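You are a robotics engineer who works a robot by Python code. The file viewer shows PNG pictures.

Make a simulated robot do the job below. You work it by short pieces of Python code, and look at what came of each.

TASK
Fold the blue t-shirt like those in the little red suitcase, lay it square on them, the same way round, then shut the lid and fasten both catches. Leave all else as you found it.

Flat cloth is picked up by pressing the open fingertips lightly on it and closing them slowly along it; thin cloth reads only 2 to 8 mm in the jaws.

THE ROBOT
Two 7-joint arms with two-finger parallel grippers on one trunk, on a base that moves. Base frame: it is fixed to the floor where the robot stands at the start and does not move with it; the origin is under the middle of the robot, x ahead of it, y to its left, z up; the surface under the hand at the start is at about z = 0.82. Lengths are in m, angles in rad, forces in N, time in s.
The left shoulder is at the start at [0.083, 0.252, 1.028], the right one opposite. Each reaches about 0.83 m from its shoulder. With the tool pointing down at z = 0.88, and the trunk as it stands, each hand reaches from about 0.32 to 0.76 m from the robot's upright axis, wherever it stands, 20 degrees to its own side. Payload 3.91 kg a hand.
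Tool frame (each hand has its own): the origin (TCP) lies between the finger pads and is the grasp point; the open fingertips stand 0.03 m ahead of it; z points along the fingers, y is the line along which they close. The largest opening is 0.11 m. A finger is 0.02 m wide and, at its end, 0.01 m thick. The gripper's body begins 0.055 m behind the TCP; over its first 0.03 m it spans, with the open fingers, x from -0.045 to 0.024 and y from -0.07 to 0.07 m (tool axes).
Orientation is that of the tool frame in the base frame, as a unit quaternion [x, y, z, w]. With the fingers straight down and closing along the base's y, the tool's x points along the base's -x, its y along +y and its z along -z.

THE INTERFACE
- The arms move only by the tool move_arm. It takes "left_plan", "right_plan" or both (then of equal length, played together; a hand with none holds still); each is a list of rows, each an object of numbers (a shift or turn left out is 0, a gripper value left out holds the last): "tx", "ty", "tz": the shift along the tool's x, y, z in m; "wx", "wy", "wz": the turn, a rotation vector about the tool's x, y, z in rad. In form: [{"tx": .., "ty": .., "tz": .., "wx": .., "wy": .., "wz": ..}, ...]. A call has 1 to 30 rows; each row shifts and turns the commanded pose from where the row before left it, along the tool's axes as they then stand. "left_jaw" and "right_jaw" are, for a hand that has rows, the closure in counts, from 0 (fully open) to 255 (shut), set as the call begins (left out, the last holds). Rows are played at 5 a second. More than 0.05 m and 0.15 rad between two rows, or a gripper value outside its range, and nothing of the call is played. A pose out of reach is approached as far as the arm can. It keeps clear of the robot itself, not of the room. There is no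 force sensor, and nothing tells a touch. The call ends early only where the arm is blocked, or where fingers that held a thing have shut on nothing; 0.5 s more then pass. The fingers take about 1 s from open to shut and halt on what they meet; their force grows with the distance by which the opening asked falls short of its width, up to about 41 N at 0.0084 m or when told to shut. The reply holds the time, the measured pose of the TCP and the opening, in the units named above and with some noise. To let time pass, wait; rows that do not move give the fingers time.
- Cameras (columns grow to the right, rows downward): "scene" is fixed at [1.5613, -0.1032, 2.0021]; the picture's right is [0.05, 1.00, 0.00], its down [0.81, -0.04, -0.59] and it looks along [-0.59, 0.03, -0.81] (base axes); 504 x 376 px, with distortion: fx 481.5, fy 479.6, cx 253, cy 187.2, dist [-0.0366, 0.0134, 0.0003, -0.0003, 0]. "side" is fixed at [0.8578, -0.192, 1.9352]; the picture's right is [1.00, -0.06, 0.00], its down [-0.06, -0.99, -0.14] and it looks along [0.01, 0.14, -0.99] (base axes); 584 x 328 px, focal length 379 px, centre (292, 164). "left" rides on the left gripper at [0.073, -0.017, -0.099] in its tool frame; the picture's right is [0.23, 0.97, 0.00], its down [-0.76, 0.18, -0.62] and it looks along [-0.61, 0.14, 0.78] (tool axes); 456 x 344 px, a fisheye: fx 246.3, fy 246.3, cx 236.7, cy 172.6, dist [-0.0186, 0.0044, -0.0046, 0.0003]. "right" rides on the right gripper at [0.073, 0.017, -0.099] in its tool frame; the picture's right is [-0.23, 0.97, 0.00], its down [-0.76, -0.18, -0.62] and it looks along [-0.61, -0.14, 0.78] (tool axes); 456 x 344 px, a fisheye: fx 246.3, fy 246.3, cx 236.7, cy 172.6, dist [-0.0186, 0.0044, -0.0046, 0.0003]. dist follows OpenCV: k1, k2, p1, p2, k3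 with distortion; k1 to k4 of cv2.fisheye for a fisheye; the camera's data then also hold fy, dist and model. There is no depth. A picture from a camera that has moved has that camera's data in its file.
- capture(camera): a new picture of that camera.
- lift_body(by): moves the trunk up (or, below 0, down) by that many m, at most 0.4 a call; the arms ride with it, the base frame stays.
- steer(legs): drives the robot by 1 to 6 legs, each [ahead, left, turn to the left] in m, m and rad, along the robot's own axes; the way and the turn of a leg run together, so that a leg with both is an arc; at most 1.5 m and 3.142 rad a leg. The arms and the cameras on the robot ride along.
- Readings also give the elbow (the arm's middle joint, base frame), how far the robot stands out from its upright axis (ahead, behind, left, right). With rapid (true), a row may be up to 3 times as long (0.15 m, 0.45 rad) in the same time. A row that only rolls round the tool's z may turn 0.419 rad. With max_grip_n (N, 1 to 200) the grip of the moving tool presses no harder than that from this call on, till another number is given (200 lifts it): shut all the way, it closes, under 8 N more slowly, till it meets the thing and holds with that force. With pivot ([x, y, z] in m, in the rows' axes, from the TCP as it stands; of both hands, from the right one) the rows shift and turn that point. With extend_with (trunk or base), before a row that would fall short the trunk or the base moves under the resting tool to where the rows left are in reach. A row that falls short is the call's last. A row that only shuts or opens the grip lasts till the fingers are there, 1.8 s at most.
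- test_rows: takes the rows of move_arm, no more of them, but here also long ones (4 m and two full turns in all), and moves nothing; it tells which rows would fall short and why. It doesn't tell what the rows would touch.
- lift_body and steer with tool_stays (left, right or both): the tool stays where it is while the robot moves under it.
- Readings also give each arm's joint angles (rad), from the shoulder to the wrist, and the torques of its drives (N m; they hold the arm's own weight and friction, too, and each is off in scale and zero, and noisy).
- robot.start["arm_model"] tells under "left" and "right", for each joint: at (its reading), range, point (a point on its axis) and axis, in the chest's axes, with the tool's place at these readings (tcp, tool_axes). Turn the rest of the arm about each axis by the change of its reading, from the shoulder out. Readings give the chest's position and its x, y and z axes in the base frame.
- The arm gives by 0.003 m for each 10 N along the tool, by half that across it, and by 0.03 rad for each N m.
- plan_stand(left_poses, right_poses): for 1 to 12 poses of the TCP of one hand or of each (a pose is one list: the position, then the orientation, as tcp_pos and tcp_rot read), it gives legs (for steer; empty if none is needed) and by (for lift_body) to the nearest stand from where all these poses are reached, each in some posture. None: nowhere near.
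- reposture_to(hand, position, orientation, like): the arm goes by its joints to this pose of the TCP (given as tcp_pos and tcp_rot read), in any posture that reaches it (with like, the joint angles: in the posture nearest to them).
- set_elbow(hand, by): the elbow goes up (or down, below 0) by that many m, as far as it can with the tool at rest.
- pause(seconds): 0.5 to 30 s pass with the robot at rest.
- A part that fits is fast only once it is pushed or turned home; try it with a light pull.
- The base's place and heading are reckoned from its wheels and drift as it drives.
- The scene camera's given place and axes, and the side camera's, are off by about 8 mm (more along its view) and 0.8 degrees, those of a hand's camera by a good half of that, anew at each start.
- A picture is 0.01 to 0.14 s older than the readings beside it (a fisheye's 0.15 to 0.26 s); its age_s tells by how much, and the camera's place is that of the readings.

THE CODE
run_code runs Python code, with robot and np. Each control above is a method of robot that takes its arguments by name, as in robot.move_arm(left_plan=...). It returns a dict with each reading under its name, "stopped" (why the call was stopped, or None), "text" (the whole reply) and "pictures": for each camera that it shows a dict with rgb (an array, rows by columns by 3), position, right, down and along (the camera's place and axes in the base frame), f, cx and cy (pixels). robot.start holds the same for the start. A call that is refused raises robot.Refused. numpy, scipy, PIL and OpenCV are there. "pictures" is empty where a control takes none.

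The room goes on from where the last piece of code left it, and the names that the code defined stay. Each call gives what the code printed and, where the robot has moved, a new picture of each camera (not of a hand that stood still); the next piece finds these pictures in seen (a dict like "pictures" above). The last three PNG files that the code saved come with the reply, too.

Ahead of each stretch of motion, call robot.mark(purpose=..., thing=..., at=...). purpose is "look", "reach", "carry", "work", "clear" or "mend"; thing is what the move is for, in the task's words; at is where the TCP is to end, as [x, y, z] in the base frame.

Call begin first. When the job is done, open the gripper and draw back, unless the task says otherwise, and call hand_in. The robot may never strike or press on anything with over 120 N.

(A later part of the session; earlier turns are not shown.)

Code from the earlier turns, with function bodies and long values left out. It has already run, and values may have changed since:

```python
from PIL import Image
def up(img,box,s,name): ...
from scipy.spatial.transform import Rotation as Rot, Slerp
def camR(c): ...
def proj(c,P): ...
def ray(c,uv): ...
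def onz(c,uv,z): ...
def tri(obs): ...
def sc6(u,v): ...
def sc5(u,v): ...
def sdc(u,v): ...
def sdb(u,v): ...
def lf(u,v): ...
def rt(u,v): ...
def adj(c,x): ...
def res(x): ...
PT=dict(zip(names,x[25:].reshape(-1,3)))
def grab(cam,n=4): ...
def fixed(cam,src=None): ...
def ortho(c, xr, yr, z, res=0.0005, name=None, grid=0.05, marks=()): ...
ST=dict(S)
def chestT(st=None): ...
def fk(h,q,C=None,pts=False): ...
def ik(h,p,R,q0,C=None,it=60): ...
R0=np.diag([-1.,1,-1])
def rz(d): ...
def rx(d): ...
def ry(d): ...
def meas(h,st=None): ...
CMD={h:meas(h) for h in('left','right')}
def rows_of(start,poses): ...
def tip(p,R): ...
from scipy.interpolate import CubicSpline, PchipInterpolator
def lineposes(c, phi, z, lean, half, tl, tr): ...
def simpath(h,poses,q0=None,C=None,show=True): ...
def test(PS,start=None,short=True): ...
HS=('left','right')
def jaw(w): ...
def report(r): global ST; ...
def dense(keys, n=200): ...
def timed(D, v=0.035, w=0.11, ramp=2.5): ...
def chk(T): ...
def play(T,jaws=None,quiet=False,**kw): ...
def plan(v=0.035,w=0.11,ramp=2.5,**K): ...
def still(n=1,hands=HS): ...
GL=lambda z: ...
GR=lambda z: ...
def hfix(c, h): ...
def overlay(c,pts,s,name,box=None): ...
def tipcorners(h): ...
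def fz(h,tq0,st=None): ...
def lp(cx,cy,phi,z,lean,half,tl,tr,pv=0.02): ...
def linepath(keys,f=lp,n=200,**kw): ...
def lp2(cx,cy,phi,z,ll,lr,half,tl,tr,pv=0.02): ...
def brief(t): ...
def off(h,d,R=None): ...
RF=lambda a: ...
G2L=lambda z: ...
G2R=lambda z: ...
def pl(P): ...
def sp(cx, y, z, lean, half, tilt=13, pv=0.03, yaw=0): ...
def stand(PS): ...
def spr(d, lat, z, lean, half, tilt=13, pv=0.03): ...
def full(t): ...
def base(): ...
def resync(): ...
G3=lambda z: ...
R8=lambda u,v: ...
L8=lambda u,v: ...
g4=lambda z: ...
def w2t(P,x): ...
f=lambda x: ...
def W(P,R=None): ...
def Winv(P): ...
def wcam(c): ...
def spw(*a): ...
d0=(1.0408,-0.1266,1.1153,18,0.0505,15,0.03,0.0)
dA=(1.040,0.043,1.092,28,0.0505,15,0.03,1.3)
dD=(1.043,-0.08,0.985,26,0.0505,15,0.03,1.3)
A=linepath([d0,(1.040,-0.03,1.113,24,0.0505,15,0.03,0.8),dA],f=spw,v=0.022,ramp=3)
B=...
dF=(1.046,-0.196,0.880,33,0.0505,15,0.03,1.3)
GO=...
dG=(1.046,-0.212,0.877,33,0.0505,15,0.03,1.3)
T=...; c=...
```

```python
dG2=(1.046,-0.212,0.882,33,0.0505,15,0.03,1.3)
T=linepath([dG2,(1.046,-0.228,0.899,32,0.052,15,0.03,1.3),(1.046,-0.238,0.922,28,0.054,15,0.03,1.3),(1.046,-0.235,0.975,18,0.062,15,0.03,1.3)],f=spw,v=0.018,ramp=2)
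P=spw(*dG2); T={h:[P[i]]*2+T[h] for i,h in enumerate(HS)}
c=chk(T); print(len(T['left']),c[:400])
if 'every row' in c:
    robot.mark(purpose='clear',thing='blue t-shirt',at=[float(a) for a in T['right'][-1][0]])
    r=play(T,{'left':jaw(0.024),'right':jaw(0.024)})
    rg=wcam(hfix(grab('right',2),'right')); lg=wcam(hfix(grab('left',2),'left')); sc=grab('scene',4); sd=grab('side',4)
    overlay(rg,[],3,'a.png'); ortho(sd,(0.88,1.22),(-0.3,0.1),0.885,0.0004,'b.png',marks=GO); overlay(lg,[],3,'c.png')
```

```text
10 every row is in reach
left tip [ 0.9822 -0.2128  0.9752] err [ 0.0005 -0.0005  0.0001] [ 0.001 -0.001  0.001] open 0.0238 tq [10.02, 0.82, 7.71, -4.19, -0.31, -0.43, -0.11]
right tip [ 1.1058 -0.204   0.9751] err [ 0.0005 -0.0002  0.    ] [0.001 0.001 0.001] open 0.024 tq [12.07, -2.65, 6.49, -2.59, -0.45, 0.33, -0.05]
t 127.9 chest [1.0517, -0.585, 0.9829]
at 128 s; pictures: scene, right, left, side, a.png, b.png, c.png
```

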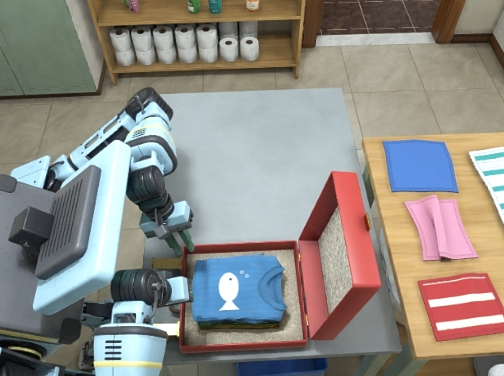

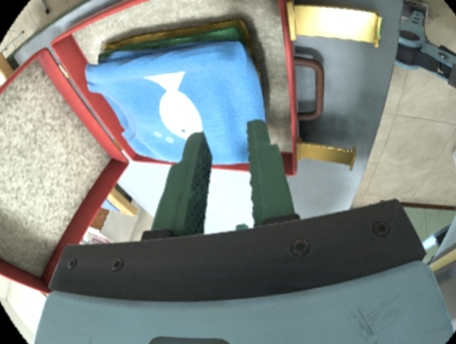

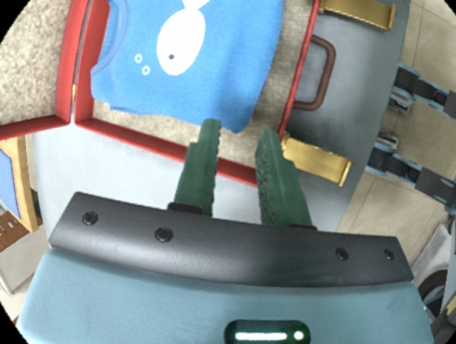

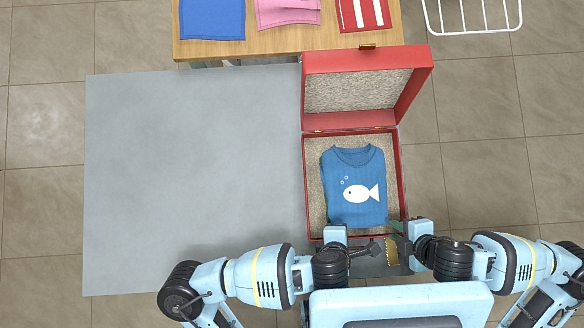

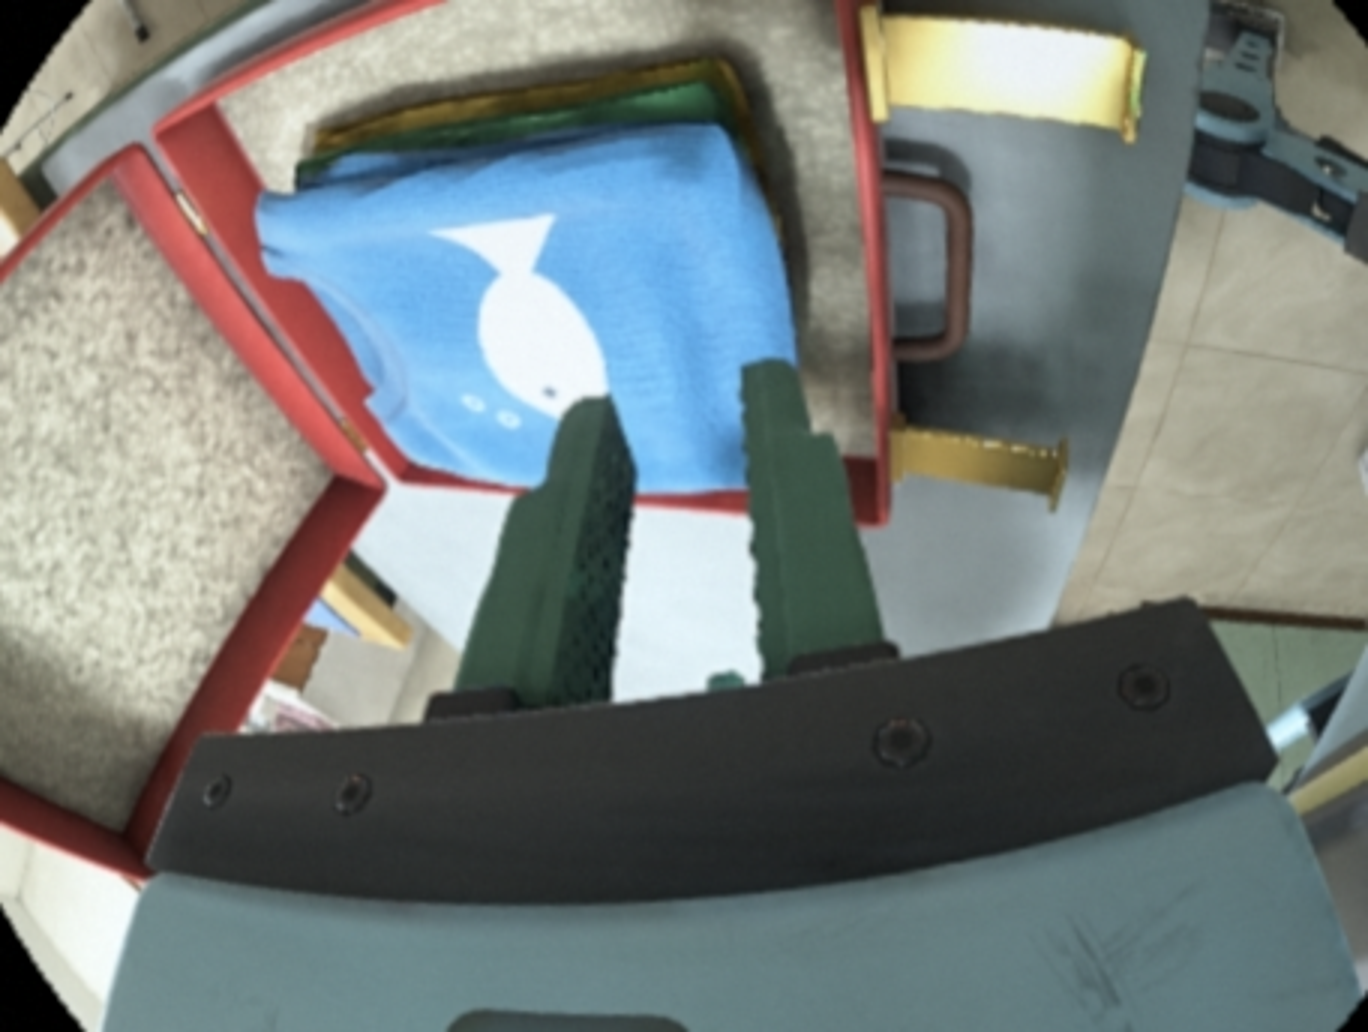

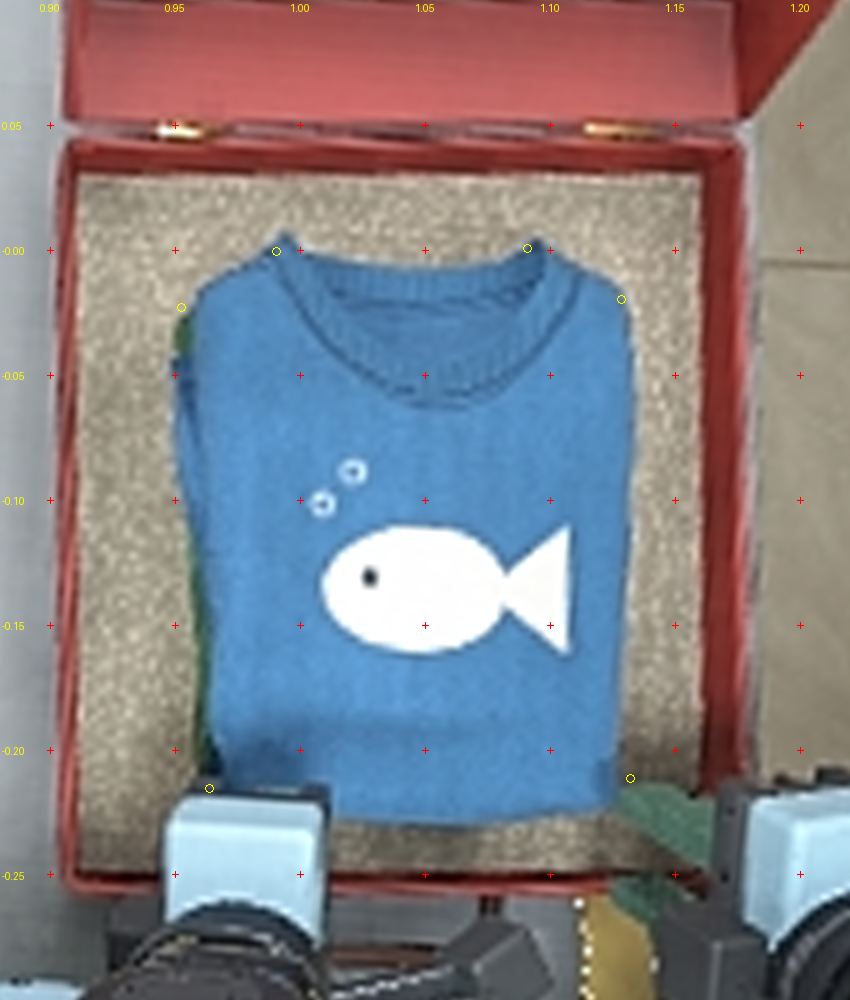

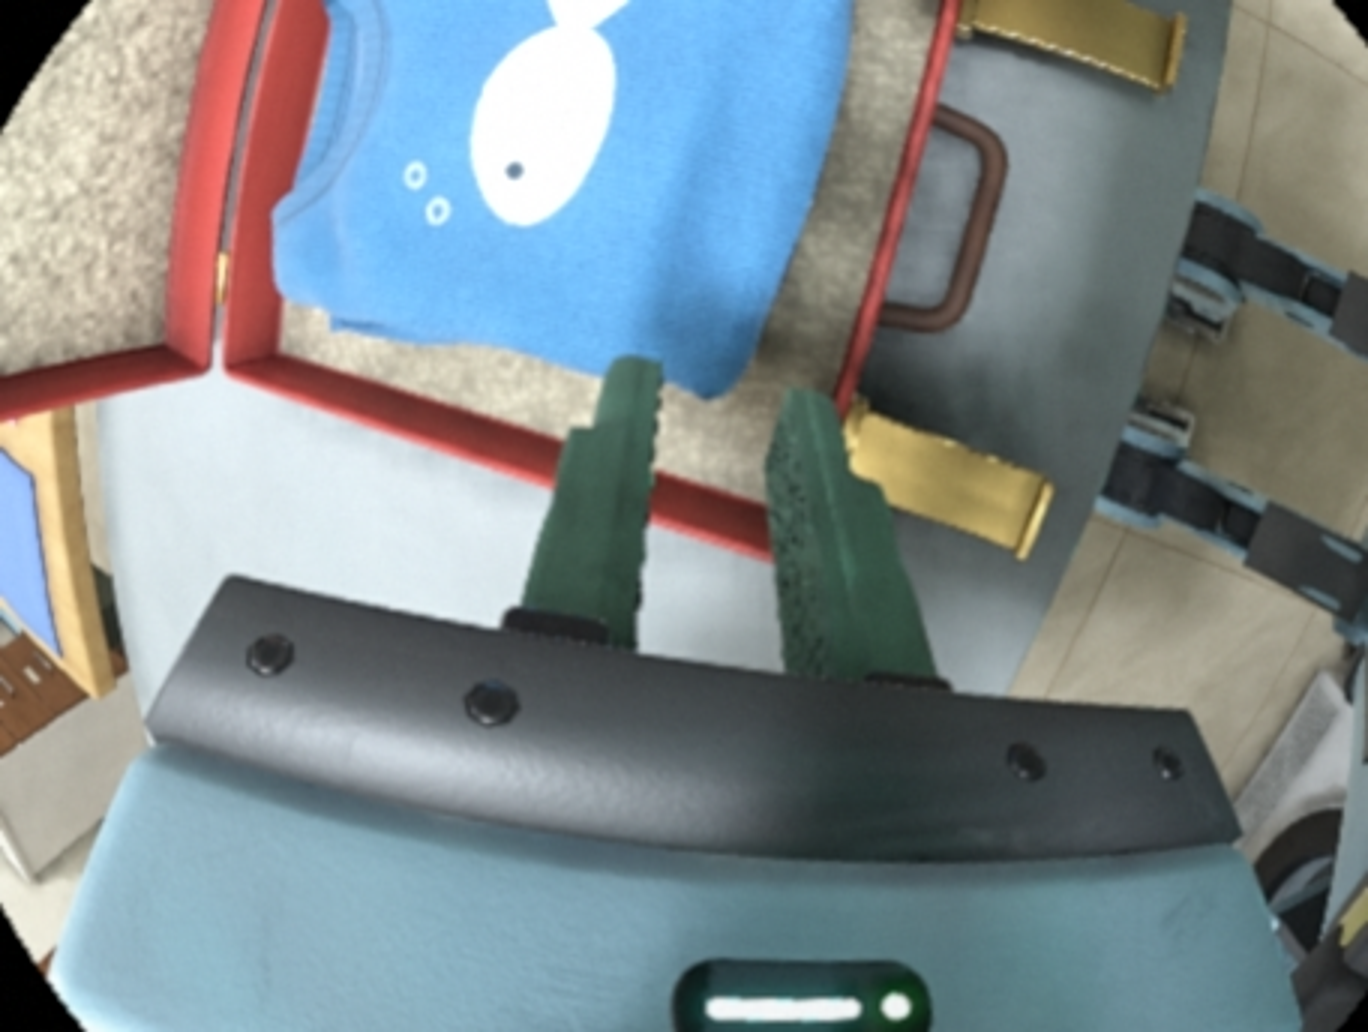

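```python
rg=wcam(hfix(grab('right',5),'right')); lg=wcam(hfix(grab('left',5),'left')); sc=grab('scene',8); sd=grab('side',8)
def crop(c,box,s): 
    return np.array(Image.fromarray(c['rgb']).crop(box).resize(((box[2]-box[0])*s,(box[3]-box[1])*s),Image.BICUBIC))
Image.fromarray(np.hstack([crop(sc,(350,200,390,245),20),crop(sd,(345,25,390,70),20)])).save('a.png')
Image.fromarray(np.vstack([crop(rg,(280,0,400,55),10),crop(rg,(280,125,400,180),10)])).save('b.png')
Image.fromarray(np.vstack([crop(lg,(300,0,420,45),10),crop(lg,(260,125,380,195),10)])).save('c.png')
print(tri([(lg,(514/3,170/3)),(rg,(550/3,392/3))]),tri([(lg,(415/3,175/3)),(rg,(473/3,402/3))]))
```

```text
(array([ 1.0265, -0.1319,  0.8936]), [array([ 0.2, -0. ]), array([-0.3,  0.1])]) (array([ 1.0196, -0.0899,  0.8934]), [array([0.3, 0. ]), array([-0.3,  0.2])])
at 128 s; pictures: a.png, b.png, c.png
```

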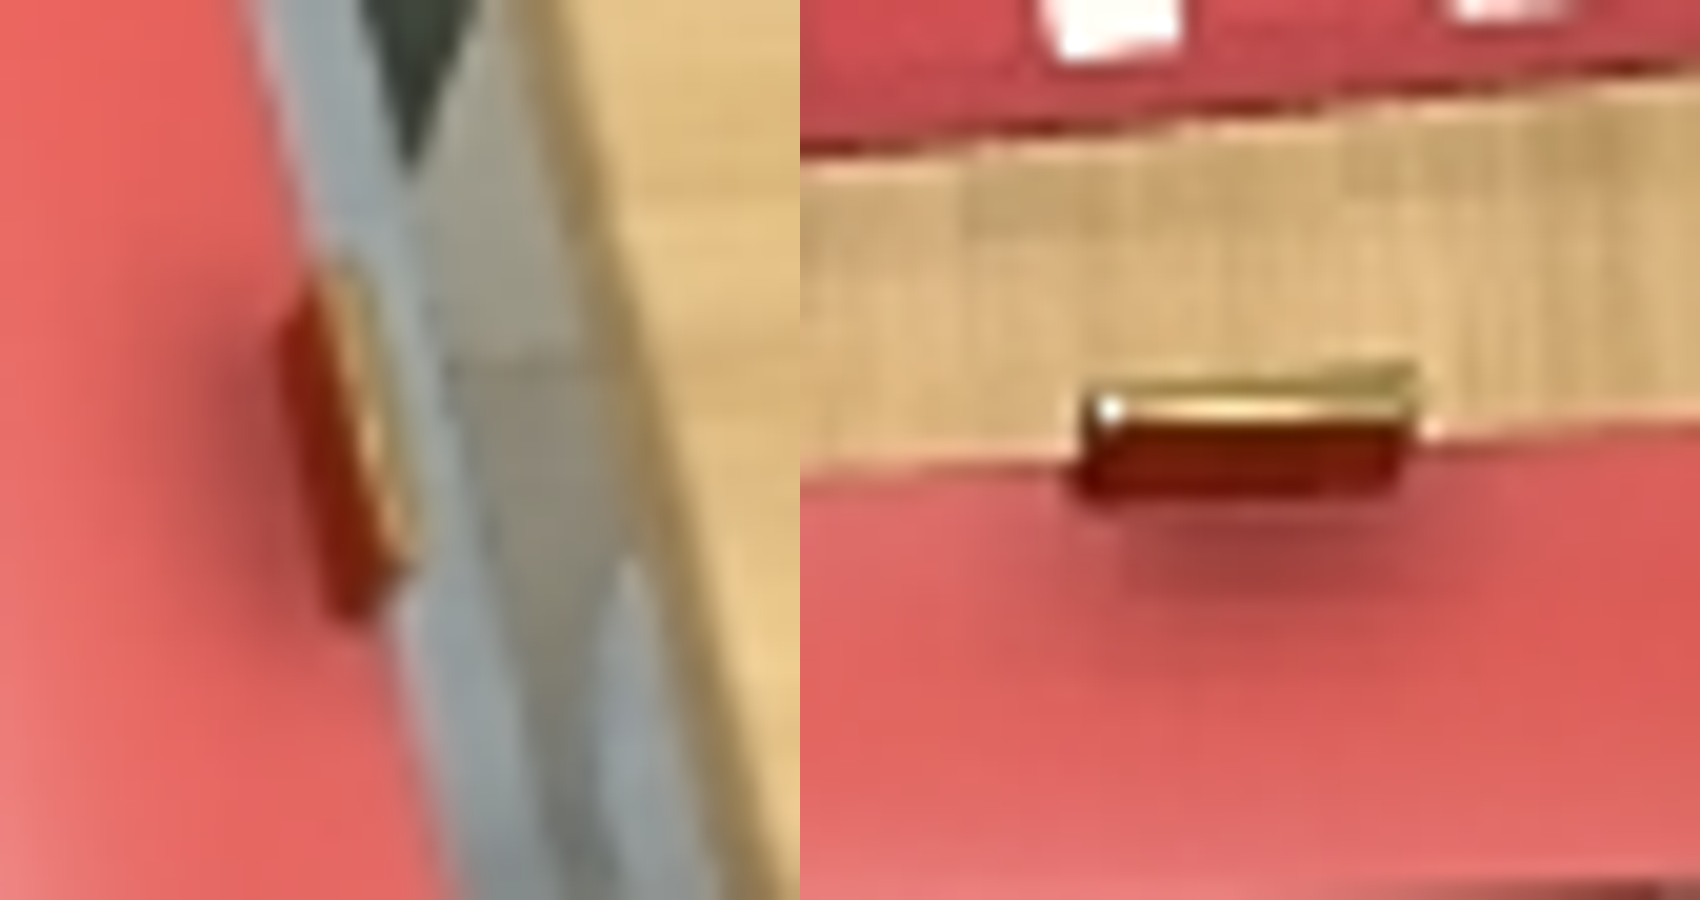

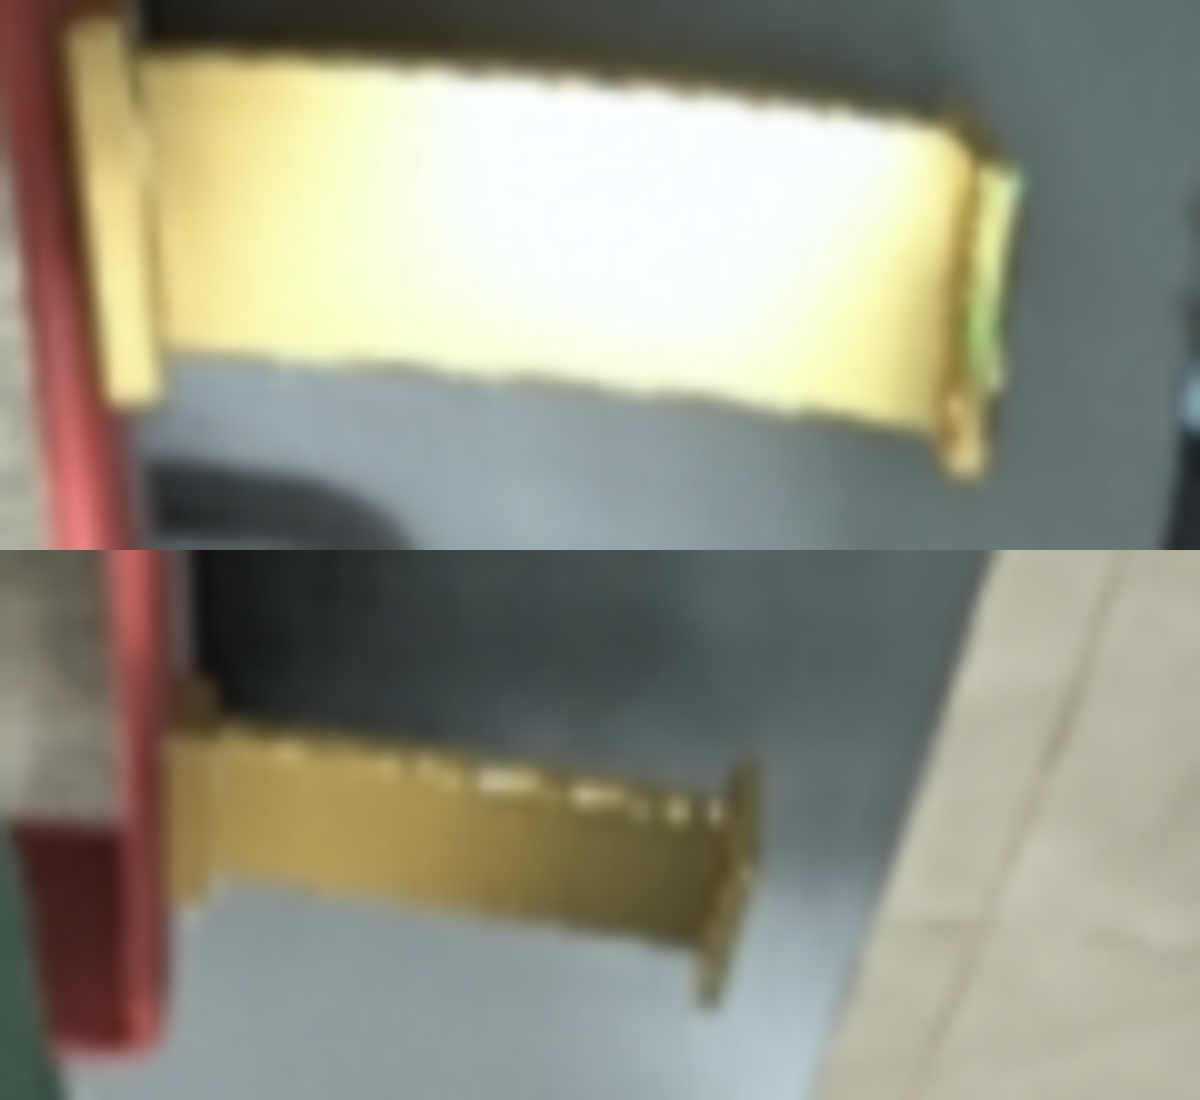

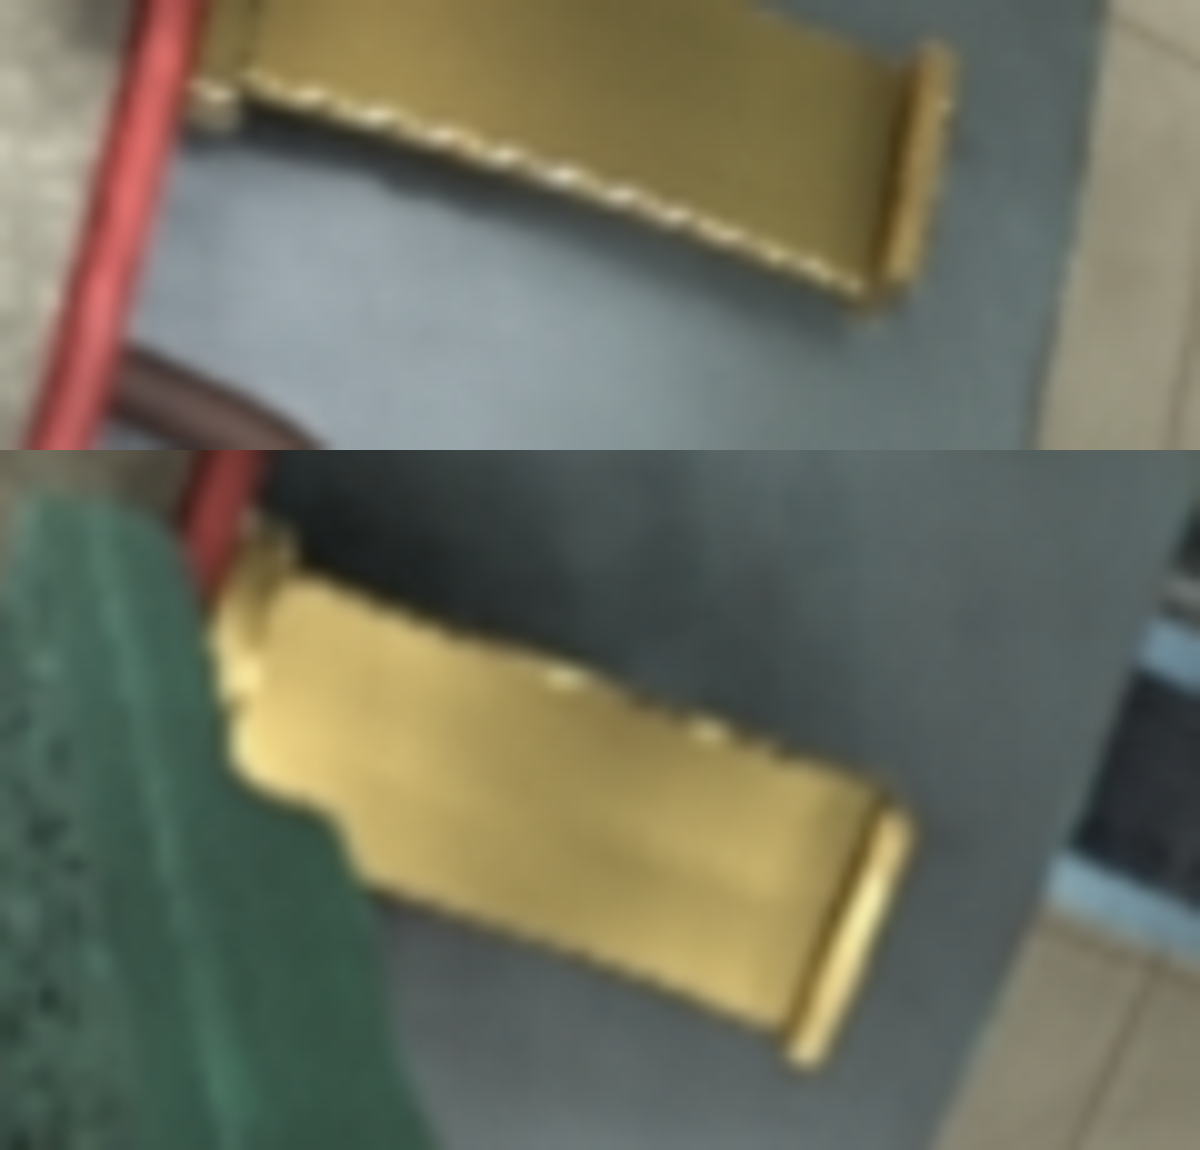

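```python
S20=lambda u,v:(sc,(350+u/20,200+v/20)); D20=lambda u,v:(sd,(345+(u-800)/20,25+v/20))
print('tab top near',tri([S20(335,265),D20(1088,395)]))
print('tab top far',tri([S20(412,560),D20(1420,385)]))
print('tab foot near',tri([S20(278,330),D20(1070,503)]))
print('tab foot far',tri([S20(335,622),D20(1402,493)]))
RF_=lambda u,v:(rg,(280+u/10,v/10)); RN=lambda u,v:(rg,(280+u/10,125+(v-550)/10))
LF=lambda u,v:(lg,(300+u/10,v/10)); LN=lambda u,v:(lg,(260+u/10,125+(v-450)/10))
for n,a,b in(('F hook top -x',RF_(965,475),LF(903,285)),('F plate root -x',RF_(165,350),LF(245,80)),('F plate tip -x',RF_(935,432),LF(862,293)),('F block -x',RF_(135,405),LF(215,90)),
             ('N hook top -x',RN(706,1008),LN(806,1065)),('N hook top +x',RN(742,865),LN(897,815)),('N plate tip -x',RN(697,948),LN(783,1030)),('N plate root +x',RN(222,738),LN(292,578)),
             ('handle',(rg,(945/3,350/3)),(lg,(945/3,318/3))),('rimNL',(rg,(386/3,478/3)),(lg,(226/3,374/3)))):
    print(n,tri([a,b]))
Hy,Hz=0.0535,0.8635
for n in('lidN_rim','lidF_rim','lidN_top','lidF_top'):
    v=PT[n]-[0,Hy,Hz]; print(n,np.hypot(v[1],v[2]),np.degrees(np.arctan2(v[2],-v[1])))
```

```text
tab top near (array([1.0283, 0.1601, 1.1791]), [array([ 0.4, -0.1]), array([0.1, 0.4])])
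tab top far (array([1.0636, 0.1606, 1.178 ]), [array([0. , 0.1]), array([-0., -0.])])
tab foot near (array([1.028 , 0.1556, 1.1658]), [array([-0.1,  0.1]), array([-0. , -0.1])])
tab foot far (array([1.0636, 0.1546, 1.166 ]), [array([-0.2,  0.2]), array([-0.1, -0.2])])
F hook top -x (array([ 1.1199, -0.3353,  0.8716]), [array([0.9, 0.3]), array([-0.7, -0.4])])
F plate root -x (array([ 1.1204, -0.2654,  0.8572]), [array([0.6, 0.1]), array([-0.5, -0.4])])
F plate tip -x (array([ 1.12  , -0.3339,  0.8635]), [array([0.4, 0.2]), array([-0.3, -0.3])])
F block -x (array([ 1.1166, -0.2627,  0.8614]), [array([0.6, 0.1]), array([-0.4, -0.3])])
N hook top -x (array([ 0.9422, -0.3355,  0.8713]), [array([0.8, 0.6]), array([-1. , -0.8])])
N hook top +x (array([ 0.971 , -0.335 ,  0.8698]), [array([0.7, 0.5]), array([-0.7, -0.7])])
N plate tip -x (array([ 0.9419, -0.3344,  0.8611]), [array([0.8, 0.6]), array([-0.9, -0.8])])
N plate root +x (array([ 0.9708, -0.2666,  0.8557]), [array([0.3, 0.3]), array([-0.4, -0.5])])
handle (array([ 1.0123, -0.2825,  0.8481]), [array([1.1, 0.4]), array([-1.1, -0.8])])
rimNL (array([0.9007, 0.0653, 0.8529]), [array([ 1.6, -0.5]), array([-1.9, -0.6])])
lidN_rim 0.30608339870152457 100.33252784397358
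lidF_rim 0.30832044975304385 99.9672170648601
lidN_top 0.31615758830639185 110.06412093103825
lidF_top 0.31673649382190355 109.85837983637771
at 128 s; pictures: none, as the robot has not moved
```

```python
def fwdR(p,yaw=0):   # fingers to +y, pitched down by p, closing along x, camera on top
    return rz(yaw)@rx(90-p)@rz(-90)@R0
print(fwdR(0))
def lidpose(th,p,rG=0.325,nG=0.050,b=0.007,x=1.046):
    t=np.radians(th); G=np.array([x,Hy-rG*np.cos(t)+nG*np.sin(t),Hz+rG*np.sin(t)+nG*np.cos(t)]); R=fwdR(p)
    return W(G+(b-0.03)*R[:,2],R)
def test1(h,PS): return full(robot.test_rows(**{h+'_plan':rows_of(CMD[h],PS)})['text'])
LPARK=W(*tip([0.86,-0.2,1.0],rx(10)@ry(-20)@rz(180)@R0))
for p0 in(0,10,20,30,45):
    PS=[W(*tip([1.07,-0.1,1.1],fwdR(45,-30))),lidpose(100,p0),lidpose(70,p0*.7+10),lidpose(40,35),lidpose(0,50)]
    print(p0,full(robot.test_rows(left_plan=rows_of(CMD['left'],[LPARK]*5),right_plan=rows_of(CMD['right'],PS))['text']))
```

```text
[[-0.  1.  0.]
 [ 0.  0.  1.]
 [ 1.  0. -0.]]
0 right: row 4, 5 (row 4: the arm would meet the robot's body; short by 0.08 m and 0.209 rad; another posture of the arm reaches the last pose
10 right: row 2, 4, 5 (row 2: the arm would meet the robot's body; short by 0.014 m and 0.035 rad; another posture of the arm reaches the last pose
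20 right: row 2, 4, 5 (row 2: the arm would meet the robot's body; short by 0.055 m and 0.14 rad; another posture of the arm reaches the last pose
30 right: row 2, 3, 4, 5 (row 2: the arm would meet the robot's body; short by 0.093 m and 0.209 rad; another posture of the arm reaches the last pose
45 right: row 2, 3, 4, 5 (row 2: the arm would meet the robot's body; short by 0.138 m and 0.262 rad; another posture of the arm reaches the last pose
at 128 s; pictures: scene, side
```

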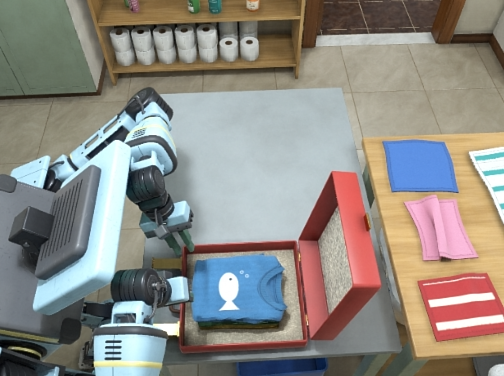

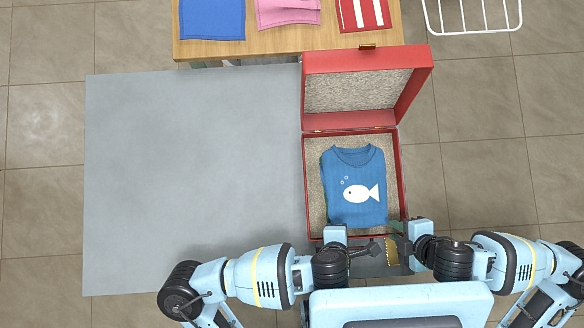

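```python
robot.mark(purpose='reach',thing='lid',at=[float(a) for a in lidpose(100,8)[0]])
r=robot.lift_body(by=0.20); ST.update({k:v for k,v in r.items() if k!='pictures'}); resync(); report(r)
for p0,pe in((0,50),(8,50),(15,50),(22,50),(8,40),(8,65)):
    PS=[W(*tip([1.07,-0.05,1.19],fwdR(40,-30))),lidpose(100,p0),lidpose(70,p0*.7+pe*.25),lidpose(40,pe*.7),lidpose(0,pe)]
    print(p0,pe,full(robot.test_rows(left_plan=rows_of(CMD['left'],[LPARK]*5),right_plan=rows_of(CMD['right'],PS))['text']))
```

```text
left tip [ 0.9817 -0.212   1.1737] err [0. 0. 0.] [0. 0. 0.] open 0.0238 tq [11.98, -0.25, 8.2, -2.75, -0.12, -0.36, -0.06]
right tip [ 1.1056 -0.2034  1.1738] err [0. 0. 0.] [0. 0. 0.] open 0.024 tq [14.85, -2.83, 6.8, -1.25, -0.22, 0.27, -0.07]
t 130.7 chest [1.0533, -0.6248, 1.1746]
0 50 everyevery row is in reach
8 50 everyevery row is in reach
15 50 everyevery row is in reach
22 50 right: row 2 (row 2: the arm would meet the robot's body; short by 0.014 m and 0.035 rad; another posture of the arm reaches the last pose
8 40 everyevery row is in reach
8 65 everyevery row is in reach
at 131 s; pictures: scene, right, left, side
```

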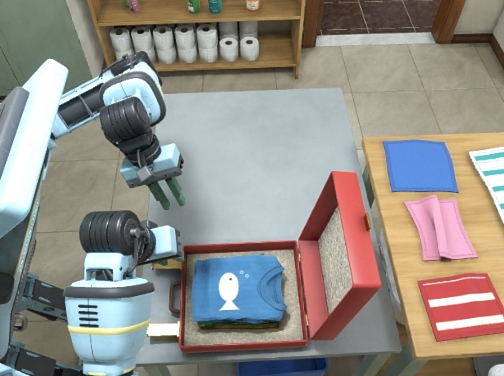

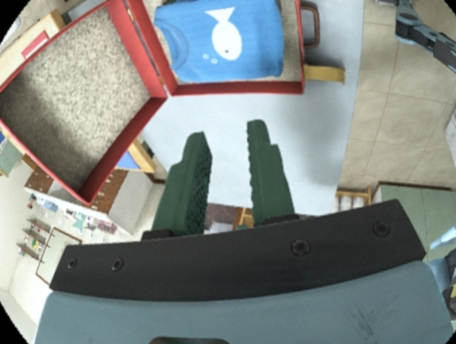

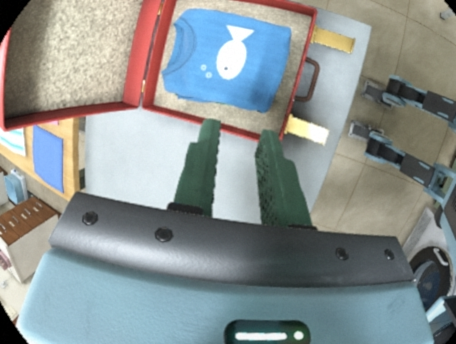

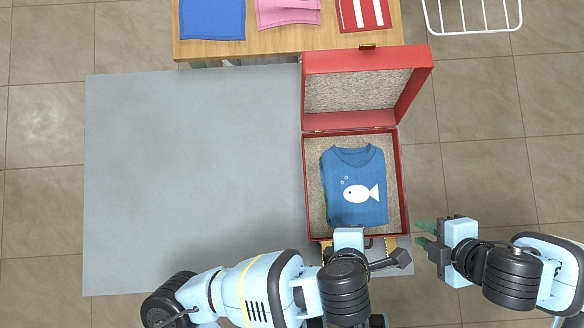

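```python
LPARK=W(*tip([0.83,-0.17,1.0],rx(10)@ry(-22)@rz(180)@R0))
g=lidpose(100,15); pre=(g[0]+W([0,-0.045,0.022])-W([0,0,0]),g[1])
T=plan(v=0.04,w=0.13,left=[W(*tip([0.88,-0.2,1.10],rx(14)@ry(-20)@rz(180)@R0)),LPARK],right=[W(*tip([1.07,-0.04,1.205],fwdR(42,-35))),pre])
c=chk(T); print(len(T['left']),c[:400])
if 'every row' in c:
    r=play(T,{'right':jaw(0.06),'left':255})
    rg=wcam(hfix(grab('right',3),'right')); sc=grab('scene',3); sd=grab('side',3)
    TAB=[(1.028,0.160,1.179),(1.064,0.160,1.179),(1.028,0.1555,1.1635),(1.064,0.1555,1.1635)]
    overlay(rg,TAB+[PT[n] for n in('lidN_rim','lidF_rim','lidN_top','lidF_top')]+[Winv(p) for p in tipcorners('right')],3,'a.png')
```

```text
19 every row is in reach
left tip [ 0.8237 -0.1537  1.0016] err [-0.0008 -0.0005  0.0017] [0.002 0.006 0.002] open 0.0 tq [11.22, 3.07, 9.56, -0.02, 0.08, -0.6, -0.14]
right tip [1.0276 0.1474 1.1967] err [ 0.0008 -0.0001  0.0015] [ 0.004 -0.     0.003] open 0.06 tq [19.9, -0.33, 5.2, -2.9, -0.86, 0.3, -0.05]
t 135.0 chest [1.0532, -0.6253, 1.1756]
at 135 s; pictures: scene, right, left, side, a.png
```

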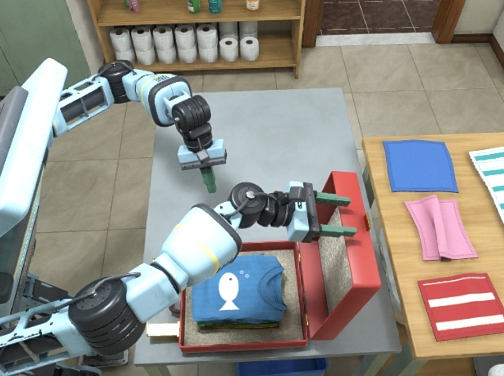

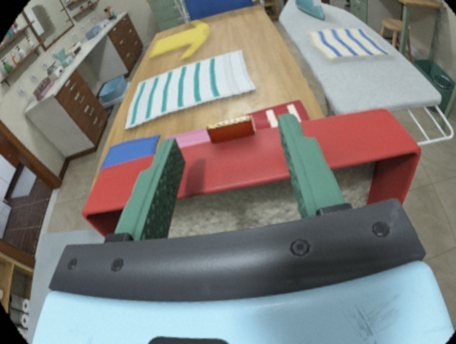

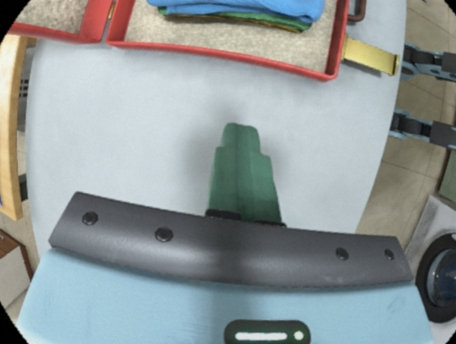

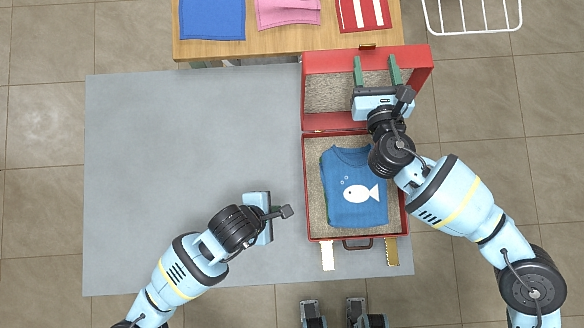

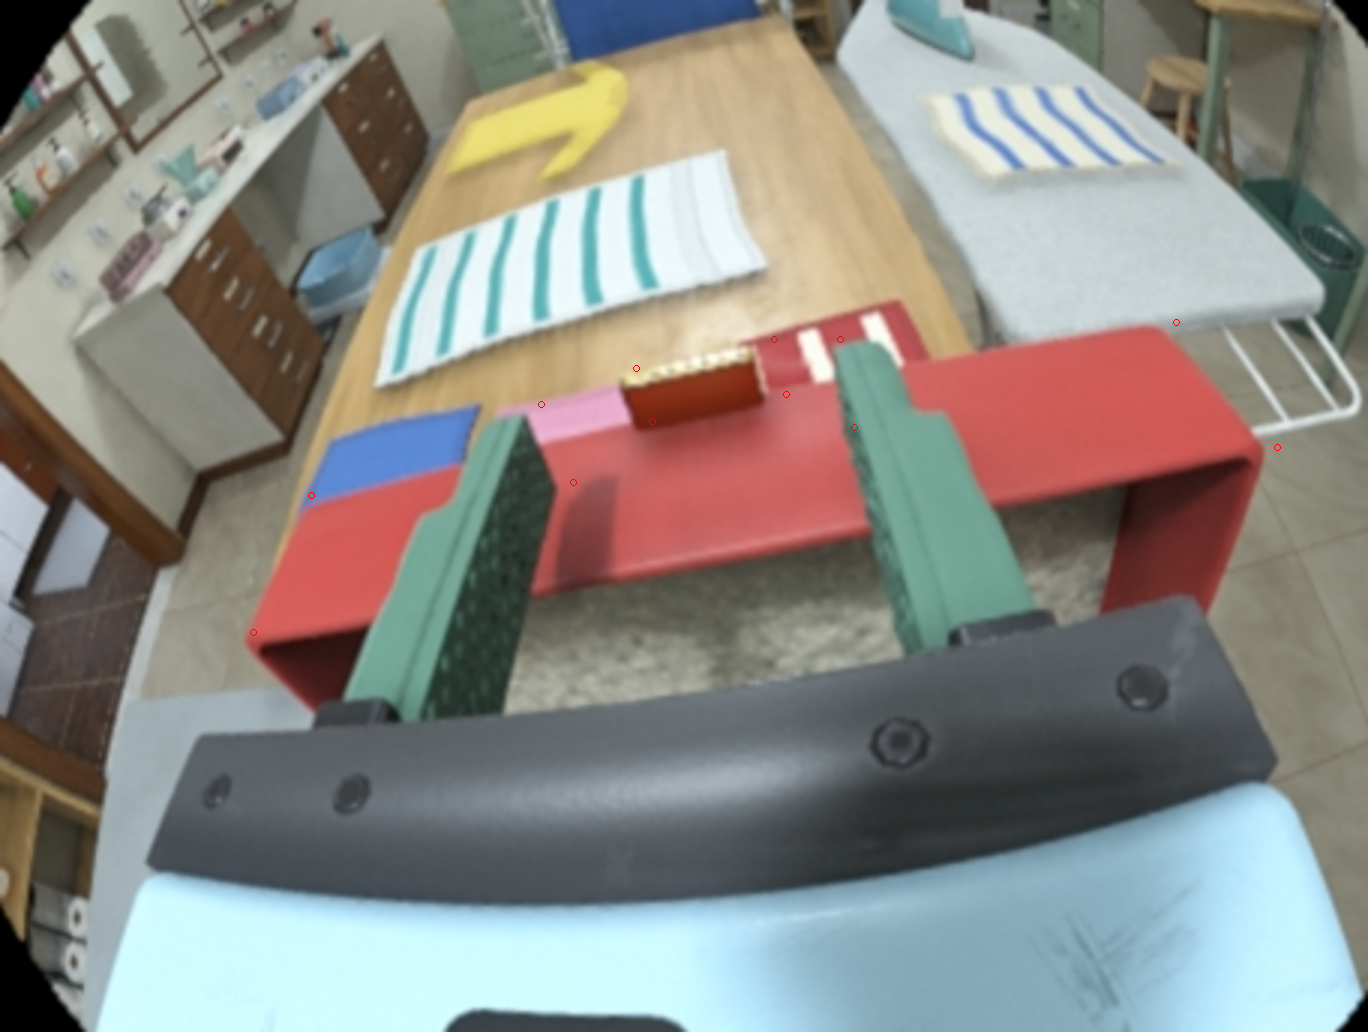

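```python
XT=1.045
g=lidpose(100,15,x=XT)
T=plan(v=0.014,ramp=2,right=[(g[0]+W([0,-0.012,0.005])-W([0,0,0]),g[1]),g])
c=chk(T); print(len(T['right']),c[:400])
if 'every row' in c:
    r=play(T)
    rg=wcam(hfix(grab('right',3),'right')); sc=grab('scene',3); sd=grab('side',3)
    overlay(rg,[],5,'a.png',box=(130,70,350,240))
    Image.fromarray(np.hstack([crop(sc,(330,185,390,255),12),crop(sd,(335,20,405,90),12)])).save('b.png')
```

```text
6 every row is in reach
left tip [ 0.8238 -0.1537  1.0019] err [-0.0007 -0.0005  0.002 ] [0.002 0.006 0.002] open 0.0 tq [11.33, 2.92, 9.49, -0.07, 0.12, -0.61, -0.07]
right tip [1.0242 0.1917 1.1745] err [ 0.0005 -0.0007  0.0014] [0.001 0.    0.002] open 0.06 tq [21.13, -0.43, 2.45, -2.55, -0.69, 0.44, -0.06]
t 136.6 chest [1.0533, -0.6253, 1.1756]
at 137 s; pictures: scene, right, side, a.png, b.png
```

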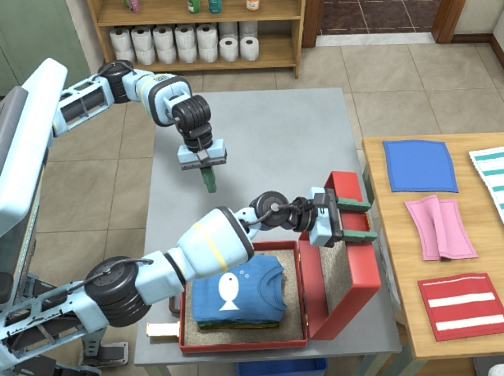

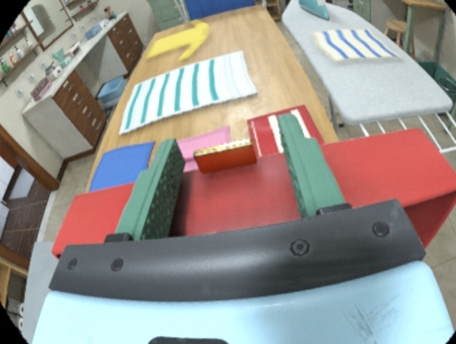

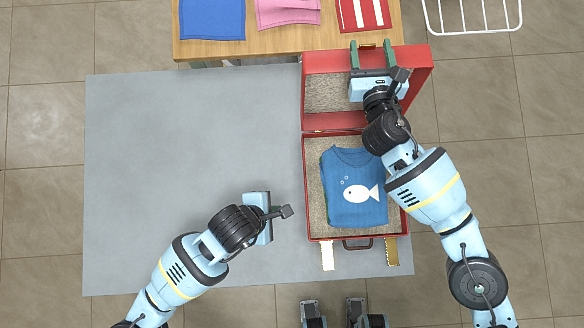

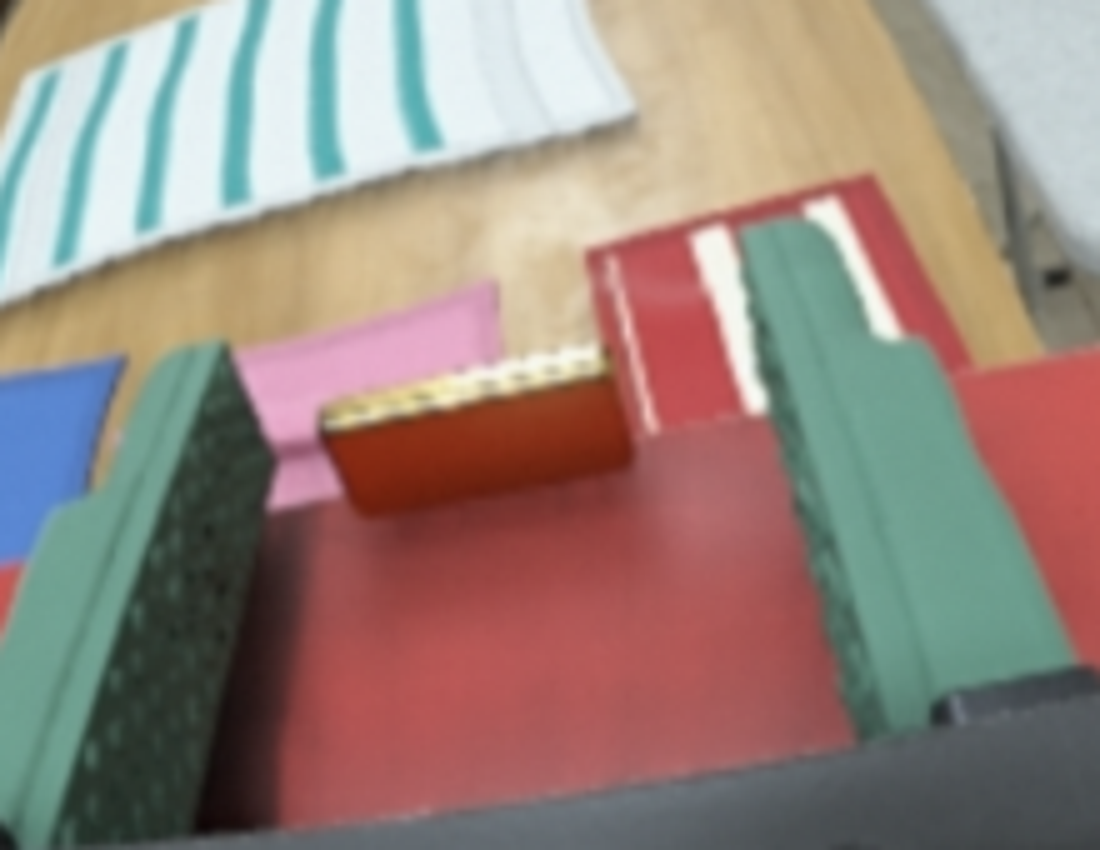

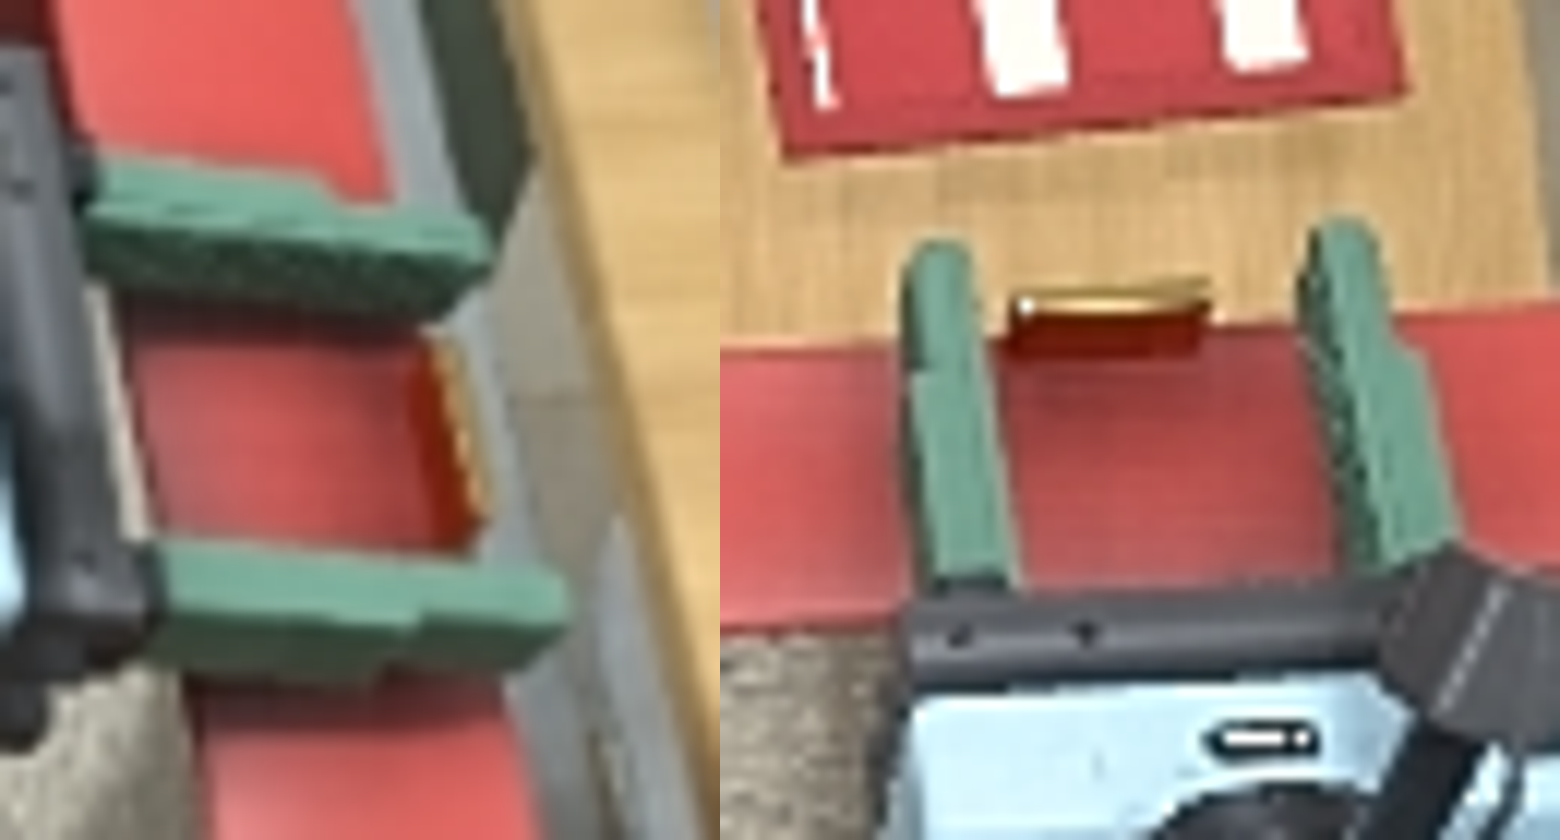

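```python
XT=1.043
g=lidpose(100,15,x=XT,b=0.008)
r=play({'right':[g]*5},{'right':255},max_grip_n=10)
rg=wcam(hfix(grab('right',3),'right')); overlay(rg,[],5,'a.png',box=(130,70,350,240))
def lidpath(keys,**kw):
    K=np.array(keys,float); s=np.linspace(0,len(K)-1,200); V=PchipInterpolator(np.arange(len(K)),K)(s)
    return timed({'right':[lidpose(v[0],v[1],x=XT,b=0.008) for v in V]},**kw)
T=lidpath([(100,15),(80,17),(60,22)],v=0.022,ramp=3); print(len(T['right']),chk(T))
```

```text
left tip [ 0.8237 -0.1537  1.0017] err [-0.0008 -0.0005  0.0018] [0.002 0.006 0.002] open 0.0 tq [11.48, 2.84, 9.58, 0.22, 0.12, -0.55, -0.13]
right tip [1.0217 0.1925 1.1742] err [-0.     -0.0008  0.0013] [ 0.002 -0.001 -0.003] open 0.039 tq [21.35, -0.34, 1.94, -2.13, -0.61, 0.49, -0.09]
t 138.1 chest [1.0532, -0.6253, 1.1756]
14 every row is in reach
at 139 s; pictures: scene, right, side, a.png
```

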